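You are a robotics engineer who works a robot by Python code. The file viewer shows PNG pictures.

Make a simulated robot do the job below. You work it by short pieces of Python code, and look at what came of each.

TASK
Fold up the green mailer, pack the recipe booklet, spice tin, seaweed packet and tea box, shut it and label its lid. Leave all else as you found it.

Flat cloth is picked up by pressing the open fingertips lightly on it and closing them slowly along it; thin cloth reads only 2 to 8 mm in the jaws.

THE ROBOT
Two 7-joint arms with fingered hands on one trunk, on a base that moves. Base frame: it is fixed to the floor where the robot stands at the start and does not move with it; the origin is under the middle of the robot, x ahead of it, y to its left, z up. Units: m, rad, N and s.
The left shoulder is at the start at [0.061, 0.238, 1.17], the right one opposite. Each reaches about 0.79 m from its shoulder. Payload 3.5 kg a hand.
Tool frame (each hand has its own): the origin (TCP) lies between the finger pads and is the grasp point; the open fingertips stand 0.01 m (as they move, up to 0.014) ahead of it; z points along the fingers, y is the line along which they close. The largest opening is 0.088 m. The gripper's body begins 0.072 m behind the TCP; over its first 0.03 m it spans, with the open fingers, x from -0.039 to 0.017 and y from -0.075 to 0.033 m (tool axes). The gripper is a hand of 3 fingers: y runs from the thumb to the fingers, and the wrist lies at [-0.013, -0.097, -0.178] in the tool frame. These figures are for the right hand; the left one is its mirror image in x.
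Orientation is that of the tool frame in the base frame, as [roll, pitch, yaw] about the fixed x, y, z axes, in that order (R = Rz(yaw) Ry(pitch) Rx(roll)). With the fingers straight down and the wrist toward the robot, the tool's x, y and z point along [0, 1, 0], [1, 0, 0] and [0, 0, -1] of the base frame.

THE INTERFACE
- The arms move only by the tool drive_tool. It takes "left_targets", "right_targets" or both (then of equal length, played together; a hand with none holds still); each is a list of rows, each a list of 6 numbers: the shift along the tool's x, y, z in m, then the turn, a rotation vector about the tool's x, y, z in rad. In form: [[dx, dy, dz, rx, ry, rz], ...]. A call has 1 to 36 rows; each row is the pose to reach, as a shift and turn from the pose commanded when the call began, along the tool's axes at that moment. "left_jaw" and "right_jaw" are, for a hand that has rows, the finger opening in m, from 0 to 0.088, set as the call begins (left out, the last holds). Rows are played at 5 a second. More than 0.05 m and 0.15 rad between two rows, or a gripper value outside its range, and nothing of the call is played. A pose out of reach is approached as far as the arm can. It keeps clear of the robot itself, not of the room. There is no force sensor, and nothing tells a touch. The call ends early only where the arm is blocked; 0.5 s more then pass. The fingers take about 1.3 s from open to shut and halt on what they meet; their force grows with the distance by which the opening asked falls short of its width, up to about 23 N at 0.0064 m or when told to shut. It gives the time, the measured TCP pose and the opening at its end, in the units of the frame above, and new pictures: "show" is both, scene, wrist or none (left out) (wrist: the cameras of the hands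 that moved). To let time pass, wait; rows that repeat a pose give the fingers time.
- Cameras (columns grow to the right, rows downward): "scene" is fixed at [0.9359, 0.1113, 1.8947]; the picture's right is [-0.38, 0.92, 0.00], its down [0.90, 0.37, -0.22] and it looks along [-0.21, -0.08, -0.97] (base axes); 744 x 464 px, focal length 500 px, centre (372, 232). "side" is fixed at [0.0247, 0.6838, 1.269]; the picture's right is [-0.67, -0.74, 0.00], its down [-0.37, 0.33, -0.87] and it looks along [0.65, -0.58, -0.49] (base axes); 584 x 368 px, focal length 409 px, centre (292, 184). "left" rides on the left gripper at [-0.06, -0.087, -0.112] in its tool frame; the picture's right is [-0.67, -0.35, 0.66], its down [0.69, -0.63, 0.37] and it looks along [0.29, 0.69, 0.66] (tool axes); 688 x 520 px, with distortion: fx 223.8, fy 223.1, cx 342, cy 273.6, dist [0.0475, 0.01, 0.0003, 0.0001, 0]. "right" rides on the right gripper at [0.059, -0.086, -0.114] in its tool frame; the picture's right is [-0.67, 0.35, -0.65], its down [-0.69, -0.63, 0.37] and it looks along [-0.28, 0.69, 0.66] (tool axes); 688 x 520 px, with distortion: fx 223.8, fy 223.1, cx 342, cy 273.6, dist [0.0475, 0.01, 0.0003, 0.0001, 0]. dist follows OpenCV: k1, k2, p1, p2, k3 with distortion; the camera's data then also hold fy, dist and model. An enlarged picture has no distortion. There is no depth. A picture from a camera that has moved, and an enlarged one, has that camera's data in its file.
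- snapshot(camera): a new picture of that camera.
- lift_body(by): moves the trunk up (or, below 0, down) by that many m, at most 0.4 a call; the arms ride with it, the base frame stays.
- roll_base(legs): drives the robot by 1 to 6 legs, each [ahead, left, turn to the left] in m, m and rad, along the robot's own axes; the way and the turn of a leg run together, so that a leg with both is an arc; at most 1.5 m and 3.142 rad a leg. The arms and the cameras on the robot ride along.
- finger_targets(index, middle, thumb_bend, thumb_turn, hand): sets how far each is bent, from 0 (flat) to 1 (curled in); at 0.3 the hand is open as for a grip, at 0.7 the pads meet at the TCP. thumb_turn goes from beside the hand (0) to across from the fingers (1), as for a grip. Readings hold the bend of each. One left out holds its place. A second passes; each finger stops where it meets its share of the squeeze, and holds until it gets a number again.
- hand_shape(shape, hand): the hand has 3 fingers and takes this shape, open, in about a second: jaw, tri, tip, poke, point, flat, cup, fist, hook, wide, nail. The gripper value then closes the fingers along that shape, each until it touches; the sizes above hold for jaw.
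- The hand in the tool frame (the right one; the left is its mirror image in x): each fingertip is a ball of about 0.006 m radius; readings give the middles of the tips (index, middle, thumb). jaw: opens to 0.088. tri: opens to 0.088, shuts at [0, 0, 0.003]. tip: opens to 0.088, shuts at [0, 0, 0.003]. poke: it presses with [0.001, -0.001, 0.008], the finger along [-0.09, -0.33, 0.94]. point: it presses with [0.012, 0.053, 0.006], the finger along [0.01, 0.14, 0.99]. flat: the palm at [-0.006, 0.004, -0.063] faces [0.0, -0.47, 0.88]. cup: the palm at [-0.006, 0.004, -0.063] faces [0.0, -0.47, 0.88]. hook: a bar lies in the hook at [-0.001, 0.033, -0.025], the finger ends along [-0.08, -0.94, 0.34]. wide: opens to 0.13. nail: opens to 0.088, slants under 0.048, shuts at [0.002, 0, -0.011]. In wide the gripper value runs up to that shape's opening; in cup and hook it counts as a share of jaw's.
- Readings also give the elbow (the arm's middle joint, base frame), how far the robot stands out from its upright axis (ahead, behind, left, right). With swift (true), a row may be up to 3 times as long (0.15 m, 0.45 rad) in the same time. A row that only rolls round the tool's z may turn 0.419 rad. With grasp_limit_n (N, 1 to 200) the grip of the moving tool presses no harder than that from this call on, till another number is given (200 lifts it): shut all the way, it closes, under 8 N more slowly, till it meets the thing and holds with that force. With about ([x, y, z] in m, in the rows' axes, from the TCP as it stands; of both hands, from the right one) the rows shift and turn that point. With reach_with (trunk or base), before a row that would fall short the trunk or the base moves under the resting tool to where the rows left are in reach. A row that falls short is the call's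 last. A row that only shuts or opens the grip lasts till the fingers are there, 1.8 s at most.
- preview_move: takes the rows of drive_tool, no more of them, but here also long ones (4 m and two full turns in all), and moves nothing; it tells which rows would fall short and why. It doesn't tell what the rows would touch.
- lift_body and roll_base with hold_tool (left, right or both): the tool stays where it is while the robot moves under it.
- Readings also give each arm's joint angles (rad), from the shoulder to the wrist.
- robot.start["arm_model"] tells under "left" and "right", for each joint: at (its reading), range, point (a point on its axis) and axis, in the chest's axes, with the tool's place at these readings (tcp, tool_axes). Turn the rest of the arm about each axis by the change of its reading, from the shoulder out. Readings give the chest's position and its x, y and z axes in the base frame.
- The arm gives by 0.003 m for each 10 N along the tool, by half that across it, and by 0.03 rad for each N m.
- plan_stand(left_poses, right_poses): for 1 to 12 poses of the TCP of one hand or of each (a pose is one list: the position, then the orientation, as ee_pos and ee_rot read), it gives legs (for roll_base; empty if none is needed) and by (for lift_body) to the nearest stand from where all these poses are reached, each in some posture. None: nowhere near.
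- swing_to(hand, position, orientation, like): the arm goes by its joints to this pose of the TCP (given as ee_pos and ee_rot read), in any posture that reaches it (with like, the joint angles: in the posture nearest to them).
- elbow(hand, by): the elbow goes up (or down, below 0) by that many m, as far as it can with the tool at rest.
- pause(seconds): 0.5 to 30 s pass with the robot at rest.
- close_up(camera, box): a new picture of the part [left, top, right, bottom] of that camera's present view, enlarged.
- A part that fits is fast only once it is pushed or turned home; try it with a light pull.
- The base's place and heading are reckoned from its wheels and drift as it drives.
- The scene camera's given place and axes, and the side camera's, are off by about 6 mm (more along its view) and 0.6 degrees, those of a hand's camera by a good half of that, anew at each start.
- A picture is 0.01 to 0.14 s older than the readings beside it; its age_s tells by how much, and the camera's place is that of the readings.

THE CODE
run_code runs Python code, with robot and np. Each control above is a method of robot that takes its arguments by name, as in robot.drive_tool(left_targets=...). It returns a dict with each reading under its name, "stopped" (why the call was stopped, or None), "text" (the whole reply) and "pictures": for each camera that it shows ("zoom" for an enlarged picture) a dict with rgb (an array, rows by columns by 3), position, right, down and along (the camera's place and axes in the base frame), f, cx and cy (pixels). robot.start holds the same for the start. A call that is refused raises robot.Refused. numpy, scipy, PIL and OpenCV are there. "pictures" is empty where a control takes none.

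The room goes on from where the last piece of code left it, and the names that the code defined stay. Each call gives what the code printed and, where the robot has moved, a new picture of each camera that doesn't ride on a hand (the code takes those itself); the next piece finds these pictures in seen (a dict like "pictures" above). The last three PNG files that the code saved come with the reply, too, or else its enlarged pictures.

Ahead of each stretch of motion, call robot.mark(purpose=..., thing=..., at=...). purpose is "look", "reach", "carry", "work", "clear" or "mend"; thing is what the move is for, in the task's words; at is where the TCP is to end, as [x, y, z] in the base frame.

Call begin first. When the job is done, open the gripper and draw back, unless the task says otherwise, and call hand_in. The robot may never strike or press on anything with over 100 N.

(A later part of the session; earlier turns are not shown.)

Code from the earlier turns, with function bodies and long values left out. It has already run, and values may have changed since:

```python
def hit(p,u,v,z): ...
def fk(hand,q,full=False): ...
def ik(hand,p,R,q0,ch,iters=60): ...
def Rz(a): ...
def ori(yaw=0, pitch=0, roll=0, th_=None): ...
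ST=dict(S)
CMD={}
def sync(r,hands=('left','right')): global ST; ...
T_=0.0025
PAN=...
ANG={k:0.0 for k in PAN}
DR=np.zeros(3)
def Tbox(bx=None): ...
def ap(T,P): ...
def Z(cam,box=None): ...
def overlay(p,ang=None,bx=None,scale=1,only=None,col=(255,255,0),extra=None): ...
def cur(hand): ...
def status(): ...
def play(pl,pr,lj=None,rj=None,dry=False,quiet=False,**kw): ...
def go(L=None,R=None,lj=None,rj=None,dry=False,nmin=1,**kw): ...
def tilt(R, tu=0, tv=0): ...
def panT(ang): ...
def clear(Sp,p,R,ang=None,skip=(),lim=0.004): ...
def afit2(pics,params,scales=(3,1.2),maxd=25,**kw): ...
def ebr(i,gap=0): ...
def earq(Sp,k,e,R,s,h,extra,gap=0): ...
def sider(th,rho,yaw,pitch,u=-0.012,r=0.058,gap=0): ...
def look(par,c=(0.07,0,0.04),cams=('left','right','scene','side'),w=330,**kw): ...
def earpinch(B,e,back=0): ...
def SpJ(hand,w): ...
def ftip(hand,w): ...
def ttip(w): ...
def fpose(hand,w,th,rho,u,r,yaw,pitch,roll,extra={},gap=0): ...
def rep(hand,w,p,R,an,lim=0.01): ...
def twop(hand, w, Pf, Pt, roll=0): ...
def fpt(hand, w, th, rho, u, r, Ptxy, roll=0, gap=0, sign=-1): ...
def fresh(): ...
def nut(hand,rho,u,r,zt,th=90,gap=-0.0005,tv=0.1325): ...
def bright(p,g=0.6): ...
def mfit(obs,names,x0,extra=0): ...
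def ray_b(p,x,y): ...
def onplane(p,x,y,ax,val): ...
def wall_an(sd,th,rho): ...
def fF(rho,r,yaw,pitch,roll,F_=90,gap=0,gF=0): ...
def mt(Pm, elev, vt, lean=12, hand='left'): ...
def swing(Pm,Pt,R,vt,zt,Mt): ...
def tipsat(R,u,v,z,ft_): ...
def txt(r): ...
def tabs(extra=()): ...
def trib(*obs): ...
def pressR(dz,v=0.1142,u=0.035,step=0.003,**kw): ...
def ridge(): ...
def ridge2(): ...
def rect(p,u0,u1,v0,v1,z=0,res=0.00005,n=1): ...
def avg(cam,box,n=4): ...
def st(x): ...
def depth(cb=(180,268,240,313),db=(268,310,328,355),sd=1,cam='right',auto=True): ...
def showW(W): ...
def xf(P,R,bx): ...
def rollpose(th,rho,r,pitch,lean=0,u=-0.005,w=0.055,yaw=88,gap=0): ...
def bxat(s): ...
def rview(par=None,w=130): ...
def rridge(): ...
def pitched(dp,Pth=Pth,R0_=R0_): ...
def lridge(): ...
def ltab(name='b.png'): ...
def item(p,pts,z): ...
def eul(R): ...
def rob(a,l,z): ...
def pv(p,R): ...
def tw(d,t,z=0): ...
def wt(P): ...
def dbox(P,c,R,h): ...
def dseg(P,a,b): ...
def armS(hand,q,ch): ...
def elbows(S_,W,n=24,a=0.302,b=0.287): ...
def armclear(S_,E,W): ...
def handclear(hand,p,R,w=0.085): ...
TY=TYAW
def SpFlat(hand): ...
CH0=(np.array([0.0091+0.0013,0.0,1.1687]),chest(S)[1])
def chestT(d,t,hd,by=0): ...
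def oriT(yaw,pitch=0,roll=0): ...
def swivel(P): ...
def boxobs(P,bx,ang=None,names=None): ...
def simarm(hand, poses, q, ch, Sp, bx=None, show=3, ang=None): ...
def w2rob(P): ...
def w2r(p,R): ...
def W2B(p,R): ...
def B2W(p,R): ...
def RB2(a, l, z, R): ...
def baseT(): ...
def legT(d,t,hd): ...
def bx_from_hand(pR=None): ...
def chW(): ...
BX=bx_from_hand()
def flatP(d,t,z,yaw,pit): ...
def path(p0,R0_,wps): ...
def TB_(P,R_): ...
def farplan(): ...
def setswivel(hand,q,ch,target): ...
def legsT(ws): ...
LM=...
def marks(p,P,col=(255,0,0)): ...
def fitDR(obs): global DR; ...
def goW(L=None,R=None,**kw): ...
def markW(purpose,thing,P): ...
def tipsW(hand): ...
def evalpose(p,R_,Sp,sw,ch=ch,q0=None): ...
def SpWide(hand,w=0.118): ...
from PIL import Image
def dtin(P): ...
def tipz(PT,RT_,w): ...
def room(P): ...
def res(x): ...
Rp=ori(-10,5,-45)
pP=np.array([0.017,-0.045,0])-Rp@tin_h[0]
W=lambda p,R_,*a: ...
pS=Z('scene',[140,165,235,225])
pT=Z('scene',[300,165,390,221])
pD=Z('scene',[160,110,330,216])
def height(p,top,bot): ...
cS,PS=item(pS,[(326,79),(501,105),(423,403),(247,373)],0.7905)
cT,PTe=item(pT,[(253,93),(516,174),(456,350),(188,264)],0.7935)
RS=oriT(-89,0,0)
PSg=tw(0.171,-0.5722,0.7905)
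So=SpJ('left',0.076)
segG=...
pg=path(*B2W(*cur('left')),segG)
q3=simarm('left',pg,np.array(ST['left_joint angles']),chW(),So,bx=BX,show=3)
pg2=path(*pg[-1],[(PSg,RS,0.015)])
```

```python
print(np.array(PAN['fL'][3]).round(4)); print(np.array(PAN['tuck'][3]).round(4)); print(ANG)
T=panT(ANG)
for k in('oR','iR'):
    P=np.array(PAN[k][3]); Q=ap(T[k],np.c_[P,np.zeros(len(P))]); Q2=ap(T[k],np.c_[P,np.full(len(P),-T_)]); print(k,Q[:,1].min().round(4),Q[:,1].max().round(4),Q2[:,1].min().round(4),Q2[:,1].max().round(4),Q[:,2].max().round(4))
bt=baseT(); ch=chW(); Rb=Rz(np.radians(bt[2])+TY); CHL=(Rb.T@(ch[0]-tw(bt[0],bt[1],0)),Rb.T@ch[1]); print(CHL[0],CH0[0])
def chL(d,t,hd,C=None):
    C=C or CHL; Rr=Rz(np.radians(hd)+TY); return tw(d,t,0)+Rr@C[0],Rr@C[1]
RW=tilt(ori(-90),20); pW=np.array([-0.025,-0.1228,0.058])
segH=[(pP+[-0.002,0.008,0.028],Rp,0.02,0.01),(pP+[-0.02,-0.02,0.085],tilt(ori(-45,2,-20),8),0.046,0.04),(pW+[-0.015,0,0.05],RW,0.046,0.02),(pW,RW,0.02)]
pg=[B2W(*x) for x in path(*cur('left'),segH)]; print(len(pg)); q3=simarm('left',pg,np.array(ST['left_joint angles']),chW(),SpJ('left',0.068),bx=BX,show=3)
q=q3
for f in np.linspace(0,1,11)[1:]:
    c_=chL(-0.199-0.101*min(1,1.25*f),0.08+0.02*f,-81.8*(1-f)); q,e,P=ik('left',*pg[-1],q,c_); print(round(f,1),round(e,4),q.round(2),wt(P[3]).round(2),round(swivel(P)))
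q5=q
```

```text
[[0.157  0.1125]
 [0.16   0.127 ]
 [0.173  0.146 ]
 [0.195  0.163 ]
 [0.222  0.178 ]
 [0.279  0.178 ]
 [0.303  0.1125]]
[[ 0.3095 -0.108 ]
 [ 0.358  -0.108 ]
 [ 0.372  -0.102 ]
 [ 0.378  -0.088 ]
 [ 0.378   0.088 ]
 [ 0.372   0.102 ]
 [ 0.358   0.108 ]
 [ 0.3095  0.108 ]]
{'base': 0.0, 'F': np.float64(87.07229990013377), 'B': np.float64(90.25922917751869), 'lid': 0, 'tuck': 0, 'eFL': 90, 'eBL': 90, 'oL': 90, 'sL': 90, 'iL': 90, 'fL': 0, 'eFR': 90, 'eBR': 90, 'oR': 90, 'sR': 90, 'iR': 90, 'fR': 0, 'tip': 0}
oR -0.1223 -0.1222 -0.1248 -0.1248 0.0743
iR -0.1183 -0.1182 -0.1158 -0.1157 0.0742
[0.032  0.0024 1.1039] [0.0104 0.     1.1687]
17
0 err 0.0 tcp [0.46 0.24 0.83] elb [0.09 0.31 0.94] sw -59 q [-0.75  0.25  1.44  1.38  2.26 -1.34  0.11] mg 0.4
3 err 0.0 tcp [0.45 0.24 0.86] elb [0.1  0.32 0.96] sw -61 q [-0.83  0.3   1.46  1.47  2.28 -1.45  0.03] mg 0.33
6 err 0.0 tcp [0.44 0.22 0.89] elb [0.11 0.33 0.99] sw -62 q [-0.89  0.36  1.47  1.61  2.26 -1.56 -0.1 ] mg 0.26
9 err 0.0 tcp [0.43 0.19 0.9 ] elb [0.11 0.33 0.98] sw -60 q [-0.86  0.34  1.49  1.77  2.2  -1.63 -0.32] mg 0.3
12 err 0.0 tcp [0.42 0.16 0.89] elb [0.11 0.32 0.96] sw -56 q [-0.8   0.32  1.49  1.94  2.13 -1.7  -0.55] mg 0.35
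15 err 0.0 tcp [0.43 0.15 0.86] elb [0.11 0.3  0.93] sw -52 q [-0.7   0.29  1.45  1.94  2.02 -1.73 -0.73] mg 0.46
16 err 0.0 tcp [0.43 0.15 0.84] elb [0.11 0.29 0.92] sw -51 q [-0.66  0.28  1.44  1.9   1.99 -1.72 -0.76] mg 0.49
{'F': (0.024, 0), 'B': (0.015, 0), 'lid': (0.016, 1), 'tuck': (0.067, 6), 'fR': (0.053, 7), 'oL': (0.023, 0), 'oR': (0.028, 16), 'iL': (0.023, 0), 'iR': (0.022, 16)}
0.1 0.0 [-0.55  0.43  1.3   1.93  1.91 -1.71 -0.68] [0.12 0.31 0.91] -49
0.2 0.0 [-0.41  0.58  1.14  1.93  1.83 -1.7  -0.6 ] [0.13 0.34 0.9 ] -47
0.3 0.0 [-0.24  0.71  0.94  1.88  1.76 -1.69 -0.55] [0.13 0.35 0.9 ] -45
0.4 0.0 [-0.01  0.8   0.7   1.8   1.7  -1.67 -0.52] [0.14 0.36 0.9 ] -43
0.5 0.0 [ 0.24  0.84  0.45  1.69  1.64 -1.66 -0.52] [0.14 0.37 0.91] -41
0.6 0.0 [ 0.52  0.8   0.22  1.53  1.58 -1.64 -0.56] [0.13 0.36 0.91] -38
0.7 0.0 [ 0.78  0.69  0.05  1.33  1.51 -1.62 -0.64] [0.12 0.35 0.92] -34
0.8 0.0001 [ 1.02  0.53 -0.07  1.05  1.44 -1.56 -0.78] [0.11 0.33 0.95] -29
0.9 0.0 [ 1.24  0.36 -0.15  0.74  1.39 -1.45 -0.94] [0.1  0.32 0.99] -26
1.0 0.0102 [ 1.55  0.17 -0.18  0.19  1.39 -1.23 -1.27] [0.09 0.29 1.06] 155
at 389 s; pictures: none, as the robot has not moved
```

```python
RW=tilt(ori(-90),20); pW=np.array([-0.025,-0.1203,0.057])
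segH=[(pP+[-0.002,0.008,0.028],Rp,0.02,0.01),(pP+[-0.02,-0.02,0.085],tilt(ori(-45,2,-20),8),0.046,0.04),(pW+[-0.015,0,0.05],RW,0.046,0.02),(pW,RW,0.02)]
pg=[B2W(*x) for x in path(*cur('left'),segH)]; q=simarm('left',pg,np.array(ST['left_joint angles']),chW(),SpJ('left',0.068),bx=BX,show=30)
print(clear(SpJ('left',0.012),pW,RW,lim=0.015))
for d,t,hd in [(-0.235,0.085,-75)]+[(-0.235-0.01*f,0.085+0.045*f,-75*(1-f)) for f in np.linspace(0.1,1,10)]:
    c_=chL(d,t,hd); q,e,P=ik('left',*pg[-1],q,c_); print(round(hd),round(e,4),q.round(2),wt(P[3]).round(2),round(swivel(P)))
BXn=np.r_[tw(0.27,0.13)[:2],TY]; Tn=Tbox(BXn); pp=path(*pg[-1],[(ap(Tn,pW),Tn[:3,:3]@RW,0.025)]); q=simarm('left',pp,q,c_,SpJ('left',0.012),show=3)
pr,Rr=B2W(*cur('right')); print((Rz(-TY-np.radians(baseT()[2]))@Rr).round(2), legsT([(-0.235,0.085,-75),(-0.245,0.13,0)]))
```

```text
0 err 0.0 tcp [0.46 0.24 0.83] elb [0.09 0.31 0.94] sw -59 q [-0.75  0.25  1.44  1.38  2.26 -1.34  0.11] mg 0.4
16 err 0.0 tcp [0.43 0.15 0.84] elb [0.11 0.29 0.92] sw -51 q [-0.66  0.28  1.45  1.9   1.99 -1.73 -0.77] mg 0.49
{'F': (0.024, 0), 'B': (0.015, 0), 'lid': (0.016, 1), 'tuck': (0.067, 6), 'fR': (0.053, 6), 'oL': (0.023, 0), 'oR': (0.025, 16), 'iL': (0.023, 0), 'iR': (0.024, 16)}
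{'eFR': (4.4, 19), 'oR': (1.4, 19), 'sR': (7.7, 6), 'iR': (2.1, 9)}
-75 0.0 [-0.54  0.47  1.32  1.83  1.91 -1.71 -0.72] [0.11 0.31 0.91] -48
-68 0.0 [-0.43  0.58  1.17  1.87  1.84 -1.7  -0.63] [0.12 0.33 0.91] -47
-60 0.0 [-0.28  0.68  0.99  1.89  1.77 -1.69 -0.56] [0.13 0.35 0.9 ] -45
-52 0.0 [-0.11  0.76  0.79  1.87  1.71 -1.67 -0.5 ] [0.14 0.37 0.9 ] -44
-45 0.0 [ 0.09  0.81  0.56  1.83  1.64 -1.66 -0.46] [0.15 0.38 0.9 ] -43
-38 0.0 [ 0.31  0.8   0.34  1.76  1.59 -1.65 -0.44] [0.15 0.39 0.9 ] -41
-30 0.0 [ 0.52  0.74  0.14  1.66  1.53 -1.65 -0.45] [0.15 0.39 0.9 ] -38
-22 0.0 [ 0.72  0.64 -0.02  1.53  1.47 -1.64 -0.48] [0.15 0.38 0.91] -35
-15 0.0 [ 0.89  0.51 -0.14  1.37  1.42 -1.61 -0.55] [0.14 0.38 0.92] -32
-7 0.0 [ 1.06  0.36 -0.22  1.16  1.37 -1.54 -0.65] [0.13 0.37 0.94] -29
0 0.0001 [ 1.23  0.2  -0.28  0.89  1.33 -1.44 -0.79] [0.11 0.35 0.97] -28
0 err 0.0 tcp [0.42 0.14 0.84] elb [0.11 0.36 0.96] sw -28 q [ 1.19  0.19 -0.3   0.97  1.32 -1.47 -0.73] mg 0.59
3 err 0.0 tcp [0.37 0.1  0.84] elb [0.09 0.35 0.93] sw -28 q [ 1.08  0.15 -0.38  1.25  1.26 -1.54 -0.52] mg 0.56
6 err 0.0 tcp [0.31 0.06 0.84] elb [0.07 0.34 0.91] sw -27 q [ 1.    0.1  -0.46  1.44  1.2  -1.6  -0.34] mg 0.5
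9 err 0.0 tcp [0.26 0.02 0.84] elb [0.05 0.32 0.89] sw -26 q [ 0.95  0.03 -0.56  1.57  1.12 -1.65 -0.19] mg 0.43
10 err 0.0 tcp [0.24 0.01 0.84] elb [0.05 0.32 0.89] sw -25 q [ 0.94  0.01 -0.58  1.59  1.1  -1.66 -0.16] mg 0.41
{'tableArm': (0.057, 10)}
[[-0.71  0.7   0.12]
 [ 0.71  0.7   0.12]
 [ 0.    0.17 -0.99]] [[-0.012129908688256983, -0.03455566615966747, 0.11944279384503664], [-0.037982021246757945, 0.031838170842112684, 1.3089969389957472]]
at 389 s; pictures: none, as the robot has not moved
```

```python
markW('clear','spice tin',B2W(*segH[0][:2])[0])
r=play([cur('left')],None,lj=0.066,quiet=True)
markW('reach','green mailer',B2W(pW,RW)[0])
r=go(L=segH)
pb=Z('scene',[450,320,680,464]); ph=Z('left',[150,130,520,460])
```

```text
17 rows; clock 394.9
left tcp [-0.0234 -0.1218  0.0555] err mm [ 1.6 -1.5 -1.5] rad [-0.002  0.     0.   ] open 0.0667 bend [0.4, 0.4, 0.39, 0.99] 
    tips [[-0.0272, -0.1605, 0.0514], [-0.0137, -0.161, 0.0556], [-0.0231, -0.0838, 0.0529]] 
    q [-0.649, 0.279, 1.452, 1.883, 1.99, -1.737, -0.777] elb [-0.338  0.036  0.137]
right tcp [-0.8742 -0.6081  0.1382] err mm [1.6 0.1 0.5] rad [-0.     0.001  0.003] open 0.031 bend [0.57, 0.56, 0.56, 1.0] 
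    tips [[-0.8553, -0.6182, 0.1383], [-0.8643, -0.6294, 0.1391], [-0.8895, -0.5942, 0.1326]] 
    q [0.424, 1.56, -0.281, 2.255, 1.705, -0.829, 0.26] elb [-1.18  -0.329  0.314]
at 395 s; pictures: scene, side, 951_zoom.png, 952_zoom.png
```

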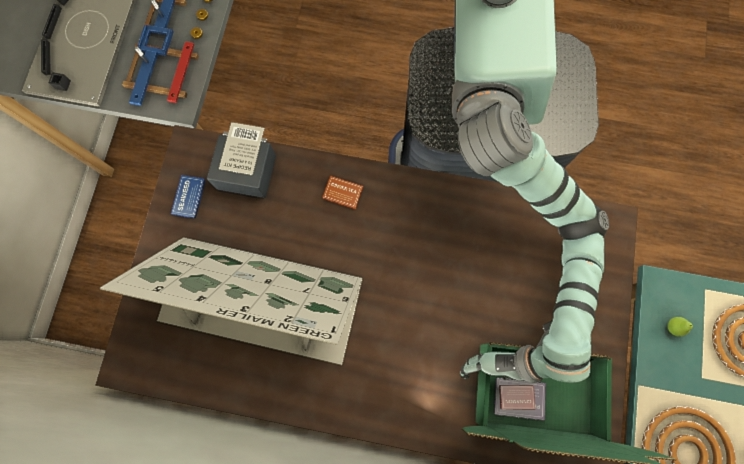

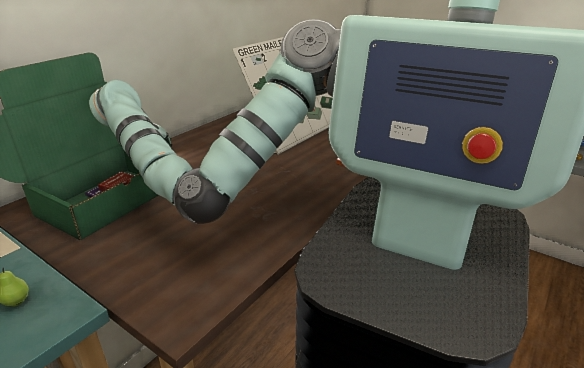

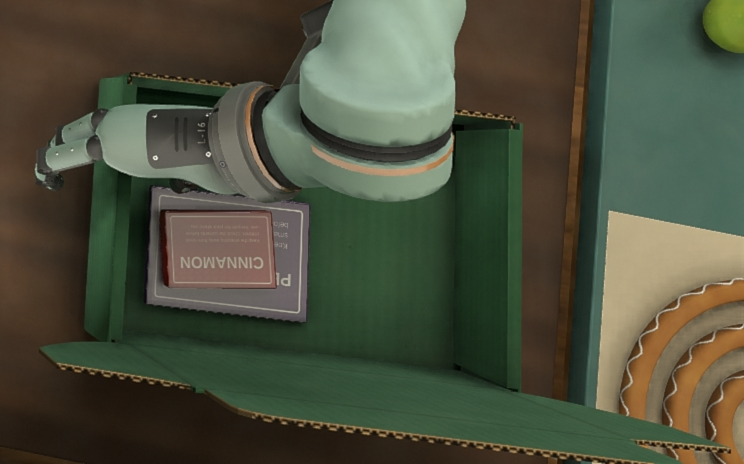

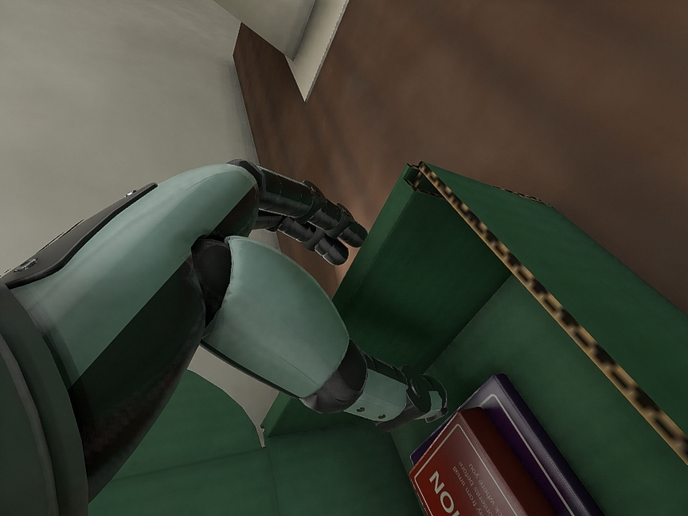

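```python
markW('reach','green mailer',B2W(pW,RW)[0])
keep=CMD['left']
r=robot.roll_base(legs=legsT([(-0.235,0.085,-75),(-0.245,0.13,0)]),hold_tool='left'); sync(r); print(r['stopped'],[l for l in r['text'].split('\n') if l.split(':')[0] not in ST]); status(); print(baseT())
ph=Z('left'); pr_=Z('right')
Image.fromarray(np.hstack([bright(ph,0.8),bright(pr_,0.8)])).save('/tmp/h.png'); print(LM)
```

```text
None []
left tcp [-0.0212 -0.0999  0.0557] err mm [0. 0. 0.] rad [0. 0. 0.] open 0.0667 bend [0.4, 0.4, 0.39, 0.99] 
    tips [[-0.0237, -0.1386, 0.0514], [-0.0102, -0.1388, 0.0555], [-0.0222, -0.0618, 0.0533]] 
    q [1.216, 0.201, -0.257, 0.911, 1.326, -1.47, -0.787] elb [-0.335  0.112  0.184]
right tcp [-0.2703 -0.3664  0.1375] err mm [0. 0. 0.] rad [0. 0. 0.] open 0.031 bend [0.57, 0.56, 0.56, 1.0] 
    tips [[-0.2582, -0.3487, 0.1377], [-0.248, -0.3589, 0.1384], [-0.2858, -0.3801, 0.1318]] 
    q [0.414, 1.574, -0.267, 2.265, 1.707, -0.819, 0.265] elb [-0.58  -0.642  0.315]
[-0.243  0.129  1.866]
{'bBL': (0.804, 0.03, 0.783), 'bTL': (0.952, 0.056, 1.047), 'fRL': (0.9947, 0.0644, 0.783), 't1': (0.6078, -0.0518, 0.7934), 't2': (0.6137, -0.1304, 0.7934), 't3': (0.6671, -0.1263, 0.7934), 't4': (0.6616, -0.0472, 0.7934), 'b1': (1.0412, 0.0213, 0.788), 'b2': (1.1128, 0.0414, 0.788), 'bTR': (1.025, -0.36, 1.044)}
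at 407 s; pictures: scene, side, h.png
```

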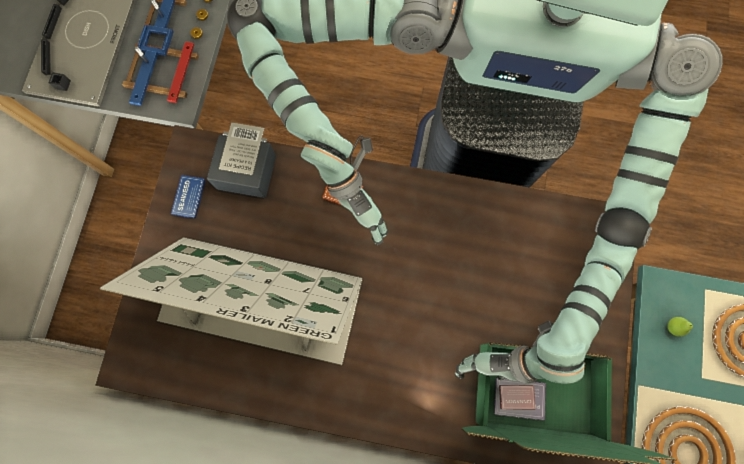

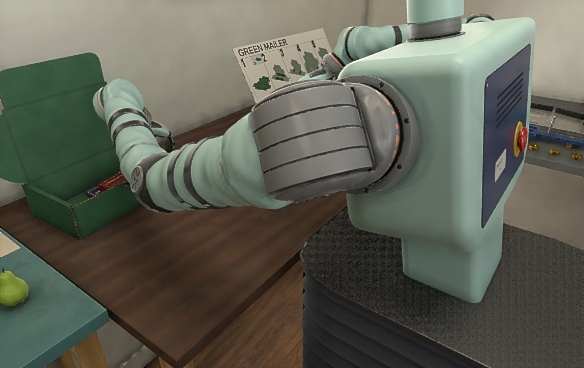

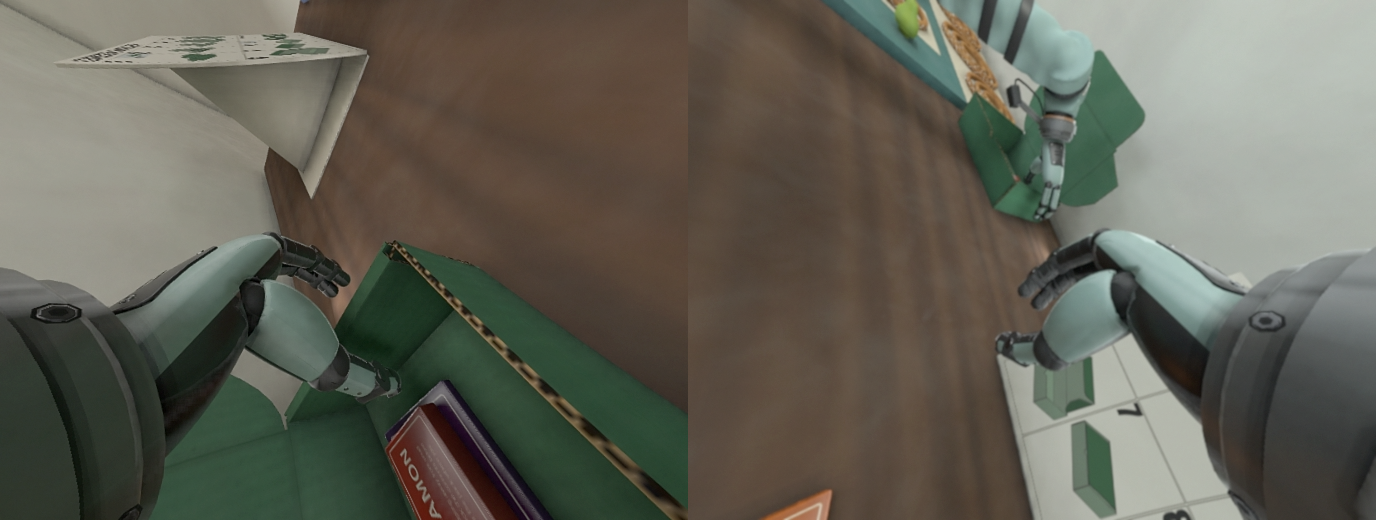

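```python
fitDR([(ph,LM['bTL'],56,64),(ph,LM['bBL'],368,54),(ph,LM['fRL'],311,198),(pr_,LM['t4'],143,490)])
afit2([ph,pr_],['DR']); print(DR,baseT()); status()
ph=Z('left'); pr_=Z('right'); Image.fromarray(np.hstack([overlay(ph),overlay(pr_,extra=np.array([LM['t4'],LM['bBL']]))])).save('/tmp/h.png')
```

```text
DR [ 0.0014  0.0027 -0.0005] res mm [ 0.8 -2.6 -0.3 -1.6 -0.6  1.6  4.7 -0.2] [-0.247  0.129 -0.306]
BX [0.8824 0.4686 0.2792] {} unfit []
[-0.0028  0.0081 -0.001 ] [-0.244  0.123 -0.274]
left tcp [-0.0233 -0.1315  0.0557] err mm [0. 0. 0.] rad [0. 0. 0.] open 0.0667 bend [0.4, 0.4, 0.39, 0.99] 
    tips [[-0.0272, -0.17, 0.0514], [-0.0137, -0.1707, 0.0555], [-0.0228, -0.0934, 0.0533]] 
    q [1.216, 0.201, -0.257, 0.911, 1.326, -1.47, -0.787] elb [-0.329  0.092  0.184]
right tcp [-0.2822 -0.3885  0.1375] err mm [0. 0. 0.] rad [0. 0. 0.] open 0.031 bend [0.57, 0.56, 0.56, 1.0] 
    tips [[-0.2694, -0.3712, 0.1377], [-0.2596, -0.3818, 0.1384], [-0.2981, -0.4016, 0.1318]] 
    q [0.414, 1.574, -0.267, 2.265, 1.707, -0.819, 0.265] elb [-0.602 -0.652  0.315]
at 407 s; pictures: h.png
```

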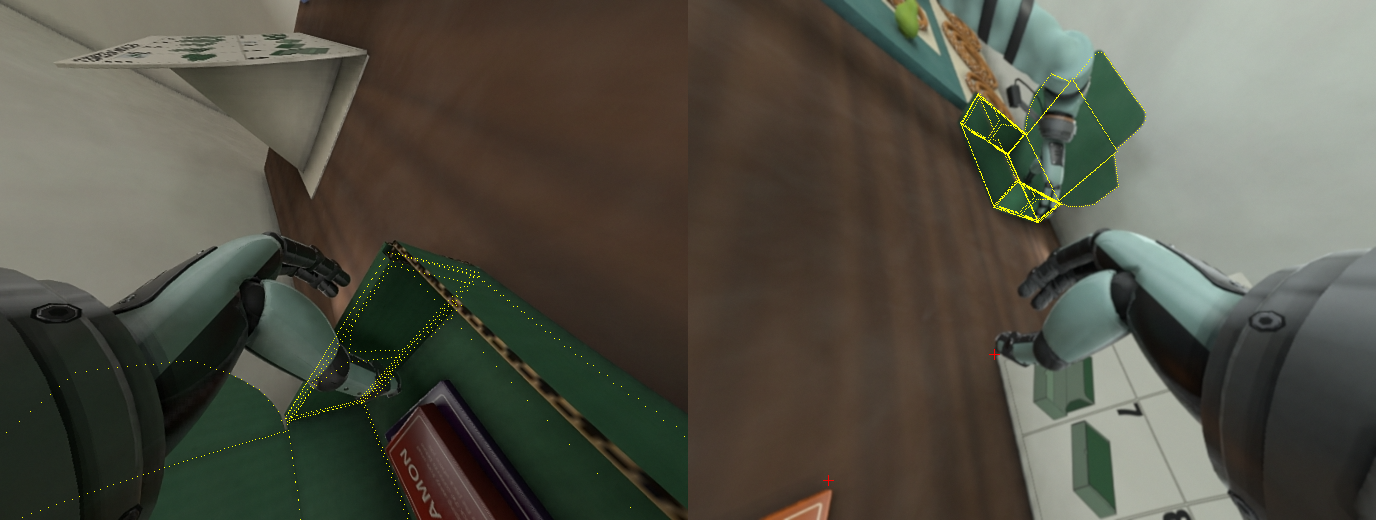

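```python
ch=chW(); qr=np.array(ST['right_joint angles']); pr0=B2W(*cur('right'))
BXn=np.r_[tw(0.27,0.125)[:2],TY]; Tn=Tbox(BXn); N2W=lambda p,R_,*a:(ap(Tn,np.array(p,float)),Tn[:3,:3]@R_,*a)
SoR=SpJ('right',0.076)
RS=oriT(-89,8,0); PSg=tw(0.172,-0.5722,0.7907)
segS=[(tw(0.20,-0.40,0.925),oriT(-35,8,0),0.046,0.08),(tw(0.18,-0.565,0.90),oriT(-80,8,0),0.046,0.03),(PSg+[0,0,0.05],RS,0.03)]
pp=path(*pr0,segS); print(len(pp)); q=simarm('right',pp,qr,ch,SoR,show=4)
pp=path(*pp[-1],[(PSg,RS,0.02)]); q=simarm('right',pp,q,ch,SoR,show=9)
RPl=tilt(ori(90,0,0),10,0); pPl=np.array([0.012,0.06,0.0105])
segC=[(PSg+[0,0,0.06],RS,0.03,0.02),(tw(0.185,-0.545,0.905),oriT(-75,5,0),0.046,0.03),(tw(0.22,-0.25,0.92),oriT(-10,0,0),0.046,0.08),(tw(0.24,0.0,0.915),oriT(55,0,0),0.046,0.08),N2W(pPl+[-0.01,-0.005,0.10],RPl,0.046,0.03),N2W(pPl,RPl,0.025)]
pp=path(*pp[-1],segC); print(len(pp)); q=simarm('right',pp,q,ch,SoR,bx=BXn,show=4)
RTe=oriT(-7.5,0,0); PTg=tw(0.0933,-0.2195,0.791)
segT=[N2W(pPl+[-0.01,-0.005,0.10],RPl,0.04,0.03),(tw(0.2,-0.03,0.90),oriT(50,0,0),0.046,0.08),(PTg+[0.01,0,0.06],RTe,0.046,0.03),(PTg,RTe,0.02)]
pp=path(*pp[-1],segT); print(len(pp)); q=simarm('right',pp,q,ch,SoR,bx=BXn,show=4)
```

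```text
19
0 err 0.0 tcp [ 0.19 -0.14  0.92] elb [-0.11 -0.42  1.1 ] sw 94 q [ 0.37  1.61 -0.24  2.26  1.68 -0.78  0.3 ] mg 0.25
4 err 0.0002 tcp [ 0.2  -0.24  0.92] elb [-0.17 -0.42  1.13] sw 99 q [-0.33  1.67  0.38  2.24  1.34 -0.81  0.87] mg 0.27
8 err 0.0001 tcp [ 0.2  -0.35  0.92] elb [-0.19 -0.42  1.11] sw 95 q [-0.4   1.58  0.49  2.14  1.22 -1.15  1.37] mg 0.37
12 err 0.0002 tcp [ 0.19 -0.46  0.92] elb [-0.17 -0.42  1.13] sw 102 q [-0.38  1.68  0.38  1.9   1.22 -1.35  1.81] mg 0.61
16 err 0.0 tcp [ 0.18 -0.56  0.89] elb [-0.13 -0.42  1.11] sw 102 q [ 0.17  1.64 -0.19  1.54  1.3  -1.57  2.09] mg 0.91
18 err 0.0 tcp [ 0.17 -0.57  0.84] elb [-0.12 -0.42  1.07] sw 97 q [ 0.26  1.5  -0.28  1.46  1.22 -1.66  2.2 ] mg 0.8
{'disp': (0.029, 17)}
0 err 0.0 tcp [ 0.17 -0.57  0.83] elb [-0.12 -0.42  1.06] sw 96 q [ 0.27  1.47 -0.3   1.44  1.18 -1.64  2.2 ] mg 0.8
2 err 0.0 tcp [ 0.17 -0.57  0.79] elb [-0.11 -0.41  1.04] sw 95 q [ 0.29  1.4  -0.34  1.39  1.09 -1.59  2.2 ] mg 0.8
{'disp': (0.013, 2)}
30
0 err 0.0 tcp [ 0.17 -0.57  0.81] elb [-0.12 -0.41  1.05] sw 96 q [ 0.28  1.43 -0.32  1.41  1.14 -1.61  2.2 ] mg 0.8
4 err 0.0001 tcp [ 0.19 -0.52  0.91] elb [-0.14 -0.42  1.15] sw 109 q [-0.02  1.78 -0.05  1.67  1.39 -1.4   1.96] mg 0.79
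8 err 0.0001 tcp [ 0.2  -0.38  0.91] elb [-0.15 -0.41  1.16] sw 108 q [-0.24  1.8   0.24  2.02  1.35 -1.26  1.73] mg 0.5
12 err 0.0001 tcp [ 0.22 -0.24  0.92] elb [-0.09 -0.36  1.25] sw 130 q [-0.38  2.22  0.27  2.15  1.28 -0.72  1.55] mg 0.35
16 err 0.0001 tcp [ 0.23 -0.12  0.92] elb [-0.03 -0.3   1.28] sw 140 q [-0.56  2.51  0.46  2.12  1.29 -0.32  1.18] mg 0.06
20 err 0.0151 tcp [0.24 0.   0.91] elb [ 0.02 -0.3   1.21] sw 119 q [-1.13  2.55  1.22  1.94  1.83 -0.53  0.29] mg 0.02
21 err 0.0458 tcp [0.25 0.04 0.91] elb [ 0.02 -0.3   1.21] sw 118 q [-1.13  2.55  1.24  1.95  1.89 -0.5   0.13] mg 0.02
22 err 0.0798 tcp [0.25 0.08 0.91] elb [ 0.02 -0.3   1.21] sw 118 q [-1.13  2.55  1.26  1.96  1.93 -0.46 -0.02] mg 0.02
23 err 0.1154 tcp [0.26 0.12 0.9 ] elb [ 0.02 -0.3   1.21] sw 117 q [-1.13  2.55  1.28  1.97  1.96 -0.43 -0.16] mg 0.02
24 err 0.1513 tcp [0.27 0.15 0.9 ] elb [ 0.02 -0.3   1.21] sw 117 q [-1.13  2.55  1.29  1.98  2.   -0.41 -0.31] mg 0.02
25 err 0.1787 tcp [0.27 0.18 0.88] elb [ 0.02 -0.3   1.21] sw 117 q [-1.13  2.55  1.28  1.98  2.01 -0.37 -0.4 ] mg 0.02
26 err 0.1932 tcp [0.28 0.18 0.86] elb [ 0.02 -0.3   1.21] sw 119 q [-1.13  2.55  1.24  1.99  1.98 -0.32 -0.43] mg 0.02
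27 err 0.2056 tcp [0.28 0.18 0.83] elb [ 0.02 -0.3   1.21] sw 120 q [-1.13  2.55  1.19  2.    1.94 -0.27 -0.43] mg 0.02
28 err 0.2188 tcp [0.28 0.18 0.81] elb [ 0.02 -0.3   1.21] sw 122 q [-1.13  2.55  1.14  2.01  1.89 -0.22 -0.42] mg 0.02
29 err 0.2286 tcp [0.28 0.19 0.79] elb [ 0.02 -0.3   1.21] sw 123 q [-1.13  2.55  1.11  2.01  1.86 -0.19 -0.41] mg 0.02
{'board': (0.063, 15), 'disp': (0.028, 2), 'F': (0.027, 29), 'B': (0.05, 29), 'lid': (0.035, 29), 'tuck': (0.039, 27), 'fL': (0.057, 27), 'fR': (0.063, 18), 'oL': (0.008, 29), 'oR': (0.045, 21), 'iL': (0.002, 29), 'iR': (0.046, 21)}
19
0 err 0.2188 tcp [0.28 0.18 0.81] elb [ 0.02 -0.3   1.21] sw 122 q [-1.13  2.55  1.14  2.01  1.89 -0.22 -0.42] mg 0.02
1 err 0.2002 tcp [0.28 0.18 0.84] elb [ 0.02 -0.3   1.21] sw 120 q [-1.13  2.55  1.21  2.    1.96 -0.29 -0.43] mg 0.02
2 err 0.178 tcp [0.27 0.18 0.88] elb [ 0.02 -0.3   1.21] sw 117 q [-1.13  2.55  1.28  1.99  2.01 -0.37 -0.4 ] mg 0.02
3 err 0.1378 tcp [0.26 0.14 0.89] elb [ 0.02 -0.3   1.21] sw 117 q [-1.13  2.55  1.28  1.99  1.95 -0.41 -0.23] mg 0.02
4 err 0.0987 tcp [0.25 0.1  0.9 ] elb [ 0.02 -0.3   1.21] sw 118 q [-1.13  2.55  1.26  2.    1.86 -0.42 -0.04] mg 0.02
5 err 0.0606 tcp [0.23 0.06 0.9 ] elb [ 0.02 -0.3   1.21] sw 119 q [-1.13  2.55  1.23  2.02  1.77 -0.45  0.16] mg 0.02
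6 err 0.0238 tcp [0.22 0.02 0.9 ] elb [ 0.02 -0.3   1.21] sw 120 q [-1.13  2.55  1.2   2.03  1.67 -0.47  0.36] mg 0.02
8 err 0.0001 tcp [ 0.19 -0.05  0.89] elb [-0.01 -0.33  1.21] sw 120 q [-1.12  2.41  1.12  2.17  1.37 -0.54  0.81] mg 0.03
12 err 0.0 tcp [ 0.14 -0.15  0.87] elb [-0.09 -0.39  1.2 ] sw 119 q [-1.12  2.08  0.93  2.43  0.91 -0.83  1.58] mg 0.03
16 err 0.0002 tcp [ 0.1  -0.22  0.83] elb [-0.13 -0.4   1.19] sw 125 q [-1.12  1.97  0.67  2.48  0.62 -1.    2.03] mg 0.03
18 err 0.0 tcp [ 0.09 -0.22  0.79] elb [-0.08 -0.38  1.19] sw 137 q [-1.12  2.15  0.49  2.44  0.37 -1.    2.35] mg 0.03
{'F': (0.039, 6), 'B': (0.052, 0), 'lid': (0.037, 0), 'tuck': (0.04, 1), 'fL': (0.057, 1), 'fR': (0.065, 0), 'oL': (0.009, 0), 'oR': (0.031, 8), 'iL': (0.003, 0), 'iR': (0.032, 7)}
at 407 s; pictures: none, as the robot has not moved
```

```python
def runR(sw,show=6):
    q=setswivel('right',qr,ch,sw); print('start',q.round(2),wt(ik('right',*pr0,q,ch)[2][3]).round(3))
    pp=path(*pr0,segS); q=simarm('right',pp,q,ch,SoR,show=show)
    pp=path(*pp[-1],[(PSg,RS,0.02)]); q=simarm('right',pp,q,ch,SoR,show=9)
    pp=path(*pp[-1],segC); q=simarm('right',pp,q,ch,SoR,bx=BXn,show=show)
    pp=path(*pp[-1],segT); q=simarm('right',pp,q,ch,SoR,bx=BXn,show=show)
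RPl=tilt(ori(90,-10,0),10,0); pPl=np.array([0.012,0.058,0.0105])
segC[-2:]=[N2W(pPl+[-0.01,-0.005,0.10],RPl,0.046,0.03),N2W(pPl,RPl,0.025)]; segT[0]=N2W(pPl+[-0.01,-0.005,0.10],RPl,0.04,0.03)
runR(50)
```

```text
start [ 0.35  0.94  0.13  2.26  1.77 -1.62  0.4 ] [-0.093 -0.359  0.928]
0 err 0.0002 tcp [ 0.19 -0.14  0.92] elb [-0.1  -0.36  0.93] sw 51 q [ 0.33  0.95  0.16  2.26  1.75 -1.61  0.42] mg 0.26
6 err 0.0 tcp [ 0.2  -0.3   0.92] elb [-0.16 -0.38  0.94] sw 54 q [ 0.08  1.    0.44  2.23  1.4  -1.68  0.94] mg 0.28
12 err 0.0 tcp [ 0.19 -0.46  0.92] elb [-0.15 -0.39  0.96] sw 55 q [ 0.11  1.06  0.45  1.93  1.13 -1.93  1.51] mg 0.58
18 err 0.0 tcp [ 0.17 -0.57  0.84] elb [-0.11 -0.38  0.95] sw 53 q [ 0.28  1.01  0.31  1.46  0.82 -1.97  1.88] mg 0.89
{'disp': (0.029, 17)}
0 err 0.0 tcp [ 0.17 -0.57  0.83] elb [-0.12 -0.37  0.94] sw 54 q [ 0.27  1.    0.29  1.44  0.8  -1.92  1.88] mg 0.94
2 err 0.0 tcp [ 0.17 -0.57  0.79] elb [-0.12 -0.37  0.93] sw 56 q [ 0.26  0.98  0.23  1.38  0.73 -1.81  1.89] mg 1.05
{'disp': (0.013, 2)}
0 err 0.0 tcp [ 0.17 -0.57  0.81] elb [-0.12 -0.37  0.94] sw 55 q [ 0.26  0.99  0.26  1.41  0.76 -1.87  1.88] mg 0.99
6 err 0.0 tcp [ 0.2  -0.45  0.91] elb [-0.13 -0.38  0.95] sw 52 q [ 0.2   1.04  0.41  1.9   1.21 -2.09  1.6 ] mg 0.61
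12 err 0.0 tcp [ 0.22 -0.24  0.92] elb [-0.09 -0.37  0.94] sw 52 q [ 0.38  1.    0.16  2.21  1.5  -2.05  1.31] mg 0.31
18 err 0.0 tcp [ 0.24 -0.06  0.92] elb [ 0.01 -0.3   0.92] sw 45 q [ 0.72  0.76 -0.18  2.14  1.65 -1.98  0.82] mg 0.37
24 err 0.0001 tcp [0.27 0.15 0.9 ] elb [ 0.1  -0.12  0.95] sw 39 q [ 1.14  0.27 -0.55  1.61  1.58 -1.99  0.21] mg 0.67
29 err 0.0 tcp [0.28 0.18 0.79] elb [ 0.08 -0.09  0.91] sw 35 q [ 1.05  0.13 -0.61  1.34  1.31 -1.71 -0.17] mg 0.53
{'board': (0.063, 15), 'disp': (0.028, 2), 'F': (0.04, 29), 'B': (0.049, 29), 'lid': (0.03, 29), 'tuck': (0.032, 28), 'fL': (0.057, 27), 'fR': (0.063, 18), 'oL': (0.007, 29), 'oR': (0.047, 21), 'iL': (0.0, 29), 'iR': (0.047, 21)}
0 err 0.0 tcp [0.28 0.18 0.81] elb [ 0.08 -0.09  0.92] sw 35 q [ 1.07  0.14 -0.6   1.38  1.34 -1.77 -0.12] mg 0.54
6 err 0.0 tcp [0.22 0.02 0.9 ] elb [ 0.04 -0.24  0.91] sw 41 q [ 0.82  0.58 -0.35  2.1   1.65 -2.02  0.63] mg 0.41
12 err 0.0057 tcp [ 0.14 -0.15  0.87] elb [-0.14 -0.37  0.93] sw 60 q [ 0.17  1.01  0.02  2.49  1.39 -1.78  1.12] mg 0.02
13 err 0.014 tcp [ 0.13 -0.18  0.86] elb [-0.16 -0.41  1.02] sw 81 q [ 0.02  1.33  0.    2.49  1.24 -1.45  1.28] mg 0.02
18 err 0.0 tcp [ 0.09 -0.22  0.79] elb [-0.08 -0.38  1.19] sw 137 q [-1.12  2.15  0.49  2.44  0.37 -1.    2.35] mg 0.03
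{'F': (0.04, 6), 'B': (0.051, 0), 'lid': (0.031, 0), 'tuck': (0.032, 0), 'fL': (0.056, 1), 'oL': (0.008, 0), 'oR': (0.031, 8), 'iL': (0.001, 0), 'iR': (0.032, 7)}
at 407 s; pictures: none, as the robot has not moved
```

```python
markW('reach','green mailer',B2W(pW,RW)[0])
r=go(L=[(pW,RW,0.008)],lj=0.001,grasp_limit_n=20,nmin=6)
print(ST['left_fingertips'])
```

```text
6 rows; clock 409.3
left tcp [-0.0278 -0.1192  0.0581] err mm [-2.8  1.1  1.1] rad [ 0.003  0.001 -0.004] open 0.0036 bend [0.67, 0.68, 0.66, 1.0] 
    tips [[-0.0314, -0.1282, 0.0528], [-0.0178, -0.1261, 0.0577], [-0.0263, -0.1064, 0.055]] 
    q [1.183, 0.225, -0.25, 0.974, 1.346, -1.506, -0.763] elb [-0.332  0.104  0.176]
right tcp [-0.2825 -0.3886  0.1376] err mm [-0.3 -0.1  0.1] rad [0. 0. 0.] open 0.031 bend [0.57, 0.56, 0.56, 1.0] 
    tips [[-0.2697, -0.3713, 0.1378], [-0.2599, -0.3819, 0.1385], [-0.2985, -0.4017, 0.1319]] 
    q [0.414, 1.574, -0.267, 2.265, 1.707, -0.819, 0.265] elb [-0.602 -0.652  0.315]
[[-0.0052, 0.0091, 0.0038], [0.0092, 0.0069, 0.0038], [0.0002, -0.0128, 0.0035]]
at 409 s; pictures: scene, side
```

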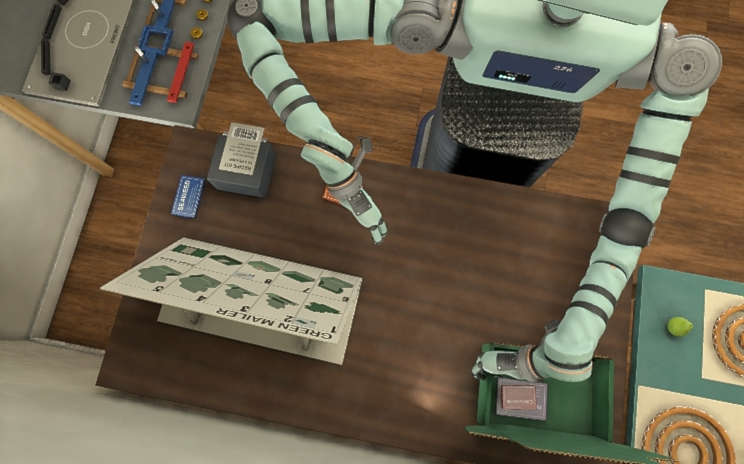

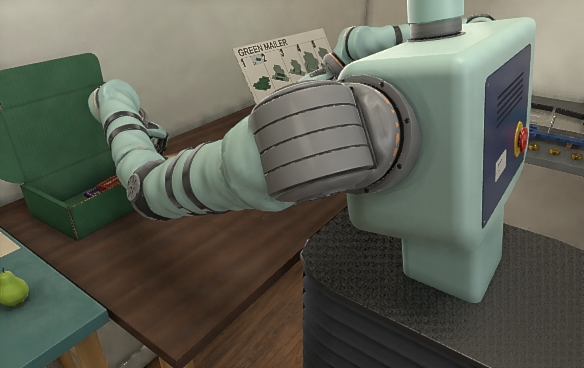

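```python
BXc=np.r_[tw(0.272,0.125)[:2],TY+np.radians(2.5)]
tgt=xf(pW,RW,BXc)
markW('carry','green mailer',B2W(*tgt)[0])
r=go(L=[(tgt[0],tgt[1],0.02)])
BX=BXn.copy()
pb=Z('scene',[400,200,680,375]); pd=Z('side'); ph=Z('left'); pr_=Z('right')
afit2([pb],['BX'],scales=(8,3,1.2)); print(wt(np.r_[BX[:2],0]),np.degrees(BX[2]-TY))
Image.fromarray(overlay(pb)).save('/tmp/o.png'); Image.fromarray(np.hstack([overlay(ph),overlay(pr_)])).save('/tmp/h.png')
```

```text
13 rows; clock 412.4
left tcp [-0.2181 -0.2552  0.0595] err mm [-3.   2.   2.5] rad [-0.003  0.003  0.   ] open 0.003 bend [0.7, 0.7, 0.66, 1.0] 
    tips [[-0.2206, -0.2605, 0.0557], [-0.209, -0.2609, 0.0606], [-0.2174, -0.244, 0.057]] 
    q [1.079, 0.225, -0.798, 1.634, 1.182, -1.47, 0.017] elb [-0.356  0.103  0.145]
right tcp [-0.2826 -0.3887  0.1376] err mm [-0.4 -0.2  0.1] rad [0. 0. 0.] open 0.031 bend [0.57, 0.56, 0.56, 1.0] 
    tips [[-0.2697, -0.3714, 0.1378], [-0.26, -0.382, 0.1385], [-0.2985, -0.4018, 0.1319]] 
    q [0.417, 1.571, -0.271, 2.265, 1.705, -0.822, 0.265] elb [-0.602 -0.648  0.314]
BX [0.7391 0.2919 0.2303] {} unfit []
[0.272  0.1324 0.    ] 1.2300029431302006
at 412 s; pictures: scene, side, o.png, h.png
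```

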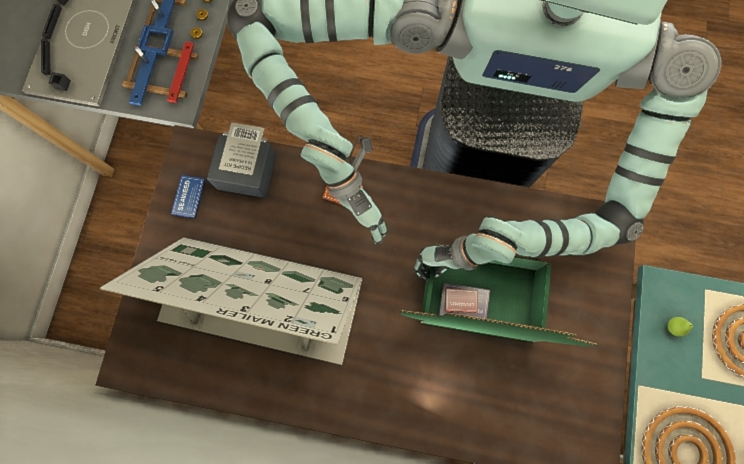

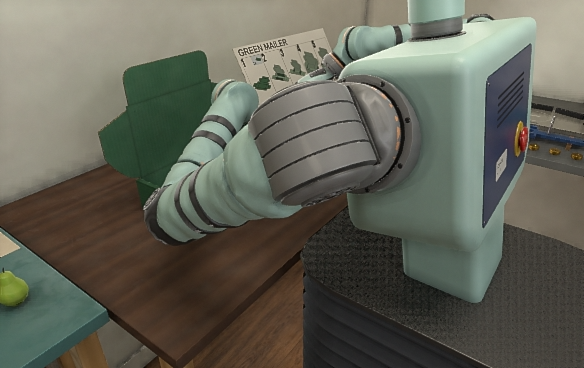

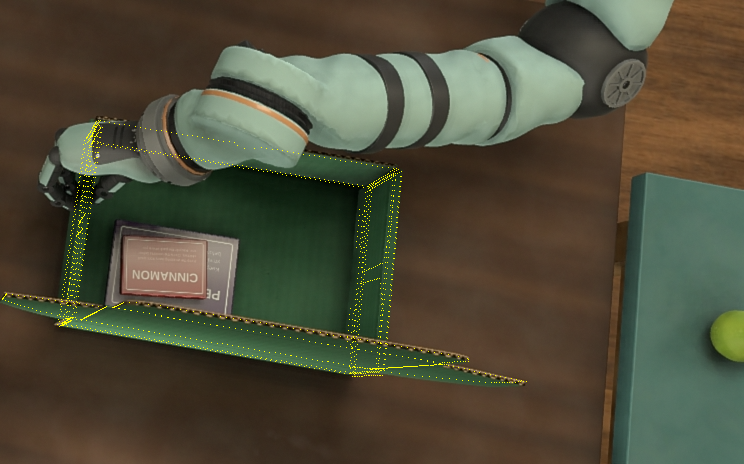

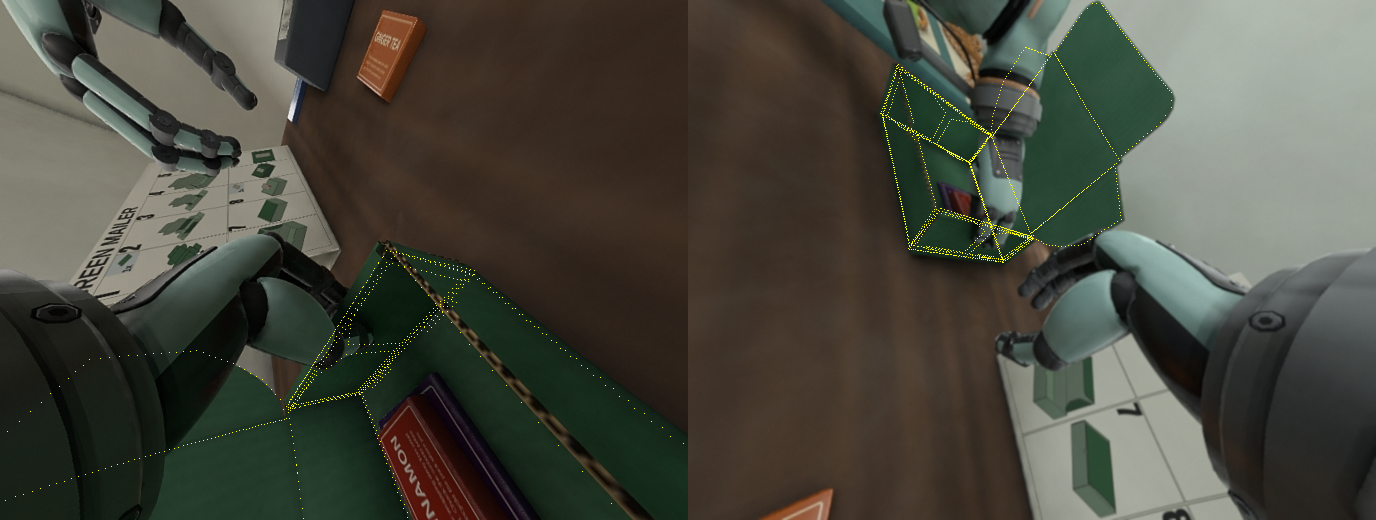

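```python
ch=chW(); ql=np.array(ST['left_joint angles']); qr=np.array(ST['right_joint angles']); pl0=cur('left'); print(pl0[0])
pLw=np.array([-0.03,0.25,0.19]); RLw=tilt(ori(-85),55)
segL=[(pl0[0]+[-0.012,0,0.04],pl0[1],0.03,0.015),(np.array([-0.04,0.02,0.14]),tilt(ori(-90),30),0.046,0.08),(pLw,RLw,0.046)]
pg=[B2W(*x) for x in path(*pl0,segL)]; print(len(pg)); qLw=simarm('left',pg,ql,ch,SpJ('left',0.035),bx=BX,show=3)
RS=oriT(-89,0,-10); PSg=tw(0.1697,-0.5722,0.7915); PSh=tw(0.185,-0.5722,0.88)
qg,e,P=ik('right',PSh,RS,np.array([0.28,1.01,0.31,1.46,0.82,-1.97,1.88]),ch); qg=setswivel('right',qg,ch,57); print(qg.round(2),e)
for f in np.linspace(0,1,9):
    q=qr+(qg-qr)*f; x,Rx,P,A=fk('right',q); p=ch[0]+ch[1]@x; R_=ch[1]@Rx; al=np.vstack([armS('right',q,ch),np.c_[p+SoR[:,:3]@R_.T,SoR[:,3]]]); o=room(al[:,:3])
    print(round(f,2),wt(p).round(3),{k:round(float((o[k]-al[:,3]).min()),3) for k in('board','disp')})
```

```text
[-0.0225 -0.1282  0.057 ]
12
0 err 0.0002 tcp [0.25 0.   0.86] elb [0.09 0.35 0.93] sw -46 q [ 1.1   0.22 -0.79  1.63  1.2  -1.49  0.04] mg 0.62
3 err 0.0001 tcp [0.24 0.09 0.9 ] elb [0.09 0.42 0.94] sw -49 q [ 1.04  0.46 -0.7   1.98  1.32 -1.63  0.1 ] mg 0.54
6 err 0.0001 tcp [0.23 0.21 0.94] elb [0.03 0.53 0.94] sw -53 q [ 0.82  0.78 -0.46  2.27  1.39 -1.53 -0.1 ] mg 0.24
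9 err 0.0002 tcp [0.24 0.33 0.96] elb [-0.08  0.61  0.95] sw -56 q [ 0.4   1.   -0.01  2.35  1.47 -1.21 -0.58] mg 0.16
11 err 0.0 tcp [0.24 0.38 0.97] elb [-0.12  0.62  0.94] sw -56 q [ 0.23  1.01  0.19  2.32  1.57 -1.11 -0.82] mg 0.2
{'F': (0.038, 0), 'oR': (0.012, 0), 'iR': (0.005, 0)}
[ 0.52  1.15  0.13  1.22  1.12 -2.19  1.87] 4.730011816791193e-05
0.0 [ 0.192 -0.13   0.924] {'board': 0.112, 'disp': 0.201}
0.12 [ 0.232 -0.184  0.925] {'board': 0.068, 'disp': 0.192}
0.25 [ 0.262 -0.244  0.927] {'board': 0.04, 'disp': 0.17}
0.38 [ 0.281 -0.307  0.929] {'board': 0.024, 'disp': 0.145}
0.5 [ 0.287 -0.371  0.928] {'board': 0.02, 'disp': 0.128}
0.62 [ 0.279 -0.433  0.923] {'board': 0.028, 'disp': 0.119}
0.75 [ 0.258 -0.489  0.913] {'board': 0.048, 'disp': 0.104}
0.88 [ 0.226 -0.536  0.898] {'board': 0.079, 'disp': 0.078}
1.0 [ 0.185 -0.572  0.88 ] {'board': 0.094, 'disp': 0.047}
at 412 s; pictures: none, as the robot has not moved
```

```python
Pm=tw(0.165,-0.36,0.93); Rm_=oriT(-30,4,-4)
qg,e,P=ik('right',Pm,Rm_,np.array([0.08,1.,0.44,2.23,1.4,-1.68,0.94]),ch); qg=setswivel('right',qg,ch,55); print(qg.round(2),e)
for f in np.linspace(0,1,5):
    q=qr+(qg-qr)*f; x,Rx,P,A=fk('right',q); p=ch[0]+ch[1]@x; R_=ch[1]@Rx; al=np.vstack([armS('right',q,ch),np.c_[p+SoR[:,:3]@R_.T,SoR[:,3]]]); o=room(al[:,:3])
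    print(round(f,2),wt(p).round(3),{k:round(float((o[k]-al[:,3]).min()),3) for k in('board','disp')})
PSh=PSg+[0,0,0.055]
segS=[(tw(0.185,-0.50,0.915),oriT(-68,1,-8),0.046,0.04),(tw(0.18,-0.572,0.885),RS,0.04,0.02),(PSh,RS,0.03)]
pp=path(Pm,Rm_,segS); print(len(pp)); q=simarm('right',pp,qg,ch,SoR,show=4); pp=path(*pp[-1],[(PSg,RS,0.02)]); q=simarm('right',pp,q,ch,SoR,show=9)
```

```text
[ 0.06  1.06  0.47  2.24  1.4  -2.08  1.44] 6.8399729124945475e-06
0.0 [ 0.192 -0.13   0.924] {'board': 0.112, 'disp': 0.201}
0.25 [ 0.197 -0.161  0.922] {'board': 0.096, 'disp': 0.182}
0.5 [ 0.202 -0.211  0.924] {'board': 0.09, 'disp': 0.164}
0.75 [ 0.196 -0.279  0.927] {'board': 0.099, 'disp': 0.134}
1.0 [ 0.165 -0.36   0.93 ] {'board': 0.13, 'disp': 0.085}
11
0 err 0.0 tcp [ 0.17 -0.37  0.93] elb [-0.16 -0.39  0.96] sw 56 q [ 0.07  1.07  0.46  2.21  1.39 -2.09  1.48] mg 0.31
4 err 0.0 tcp [ 0.18 -0.47  0.92] elb [-0.13 -0.4   0.99] sw 59 q [ 0.22  1.16  0.33  1.82  1.33 -2.23  1.75] mg 0.64
8 err 0.0001 tcp [ 0.18 -0.56  0.89] elb [-0.08 -0.39  1.  ] sw 57 q [ 0.47  1.17  0.16  1.3   1.17 -2.22  1.89] mg 0.64
10 err 0.0 tcp [ 0.17 -0.57  0.85] elb [-0.08 -0.39  0.99] sw 60 q [ 0.42  1.14  0.13  1.26  1.1  -2.1   1.88] mg 0.76
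{'disp': (0.027, 10)}
0 err 0.0 tcp [ 0.17 -0.57  0.83] elb [-0.08 -0.39  0.98] sw 60 q [ 0.41  1.13  0.12  1.24  1.08 -2.07  1.87] mg 0.8
3 err 0.0 tcp [ 0.17 -0.57  0.79] elb [-0.08 -0.38  0.97] sw 62 q [ 0.41  1.09  0.06  1.18  0.99 -1.93  1.84] mg 0.93
{'board': (0.063, 3), 'disp': (0.027, 0)}
at 412 s; pictures: none, as the robot has not moved
```

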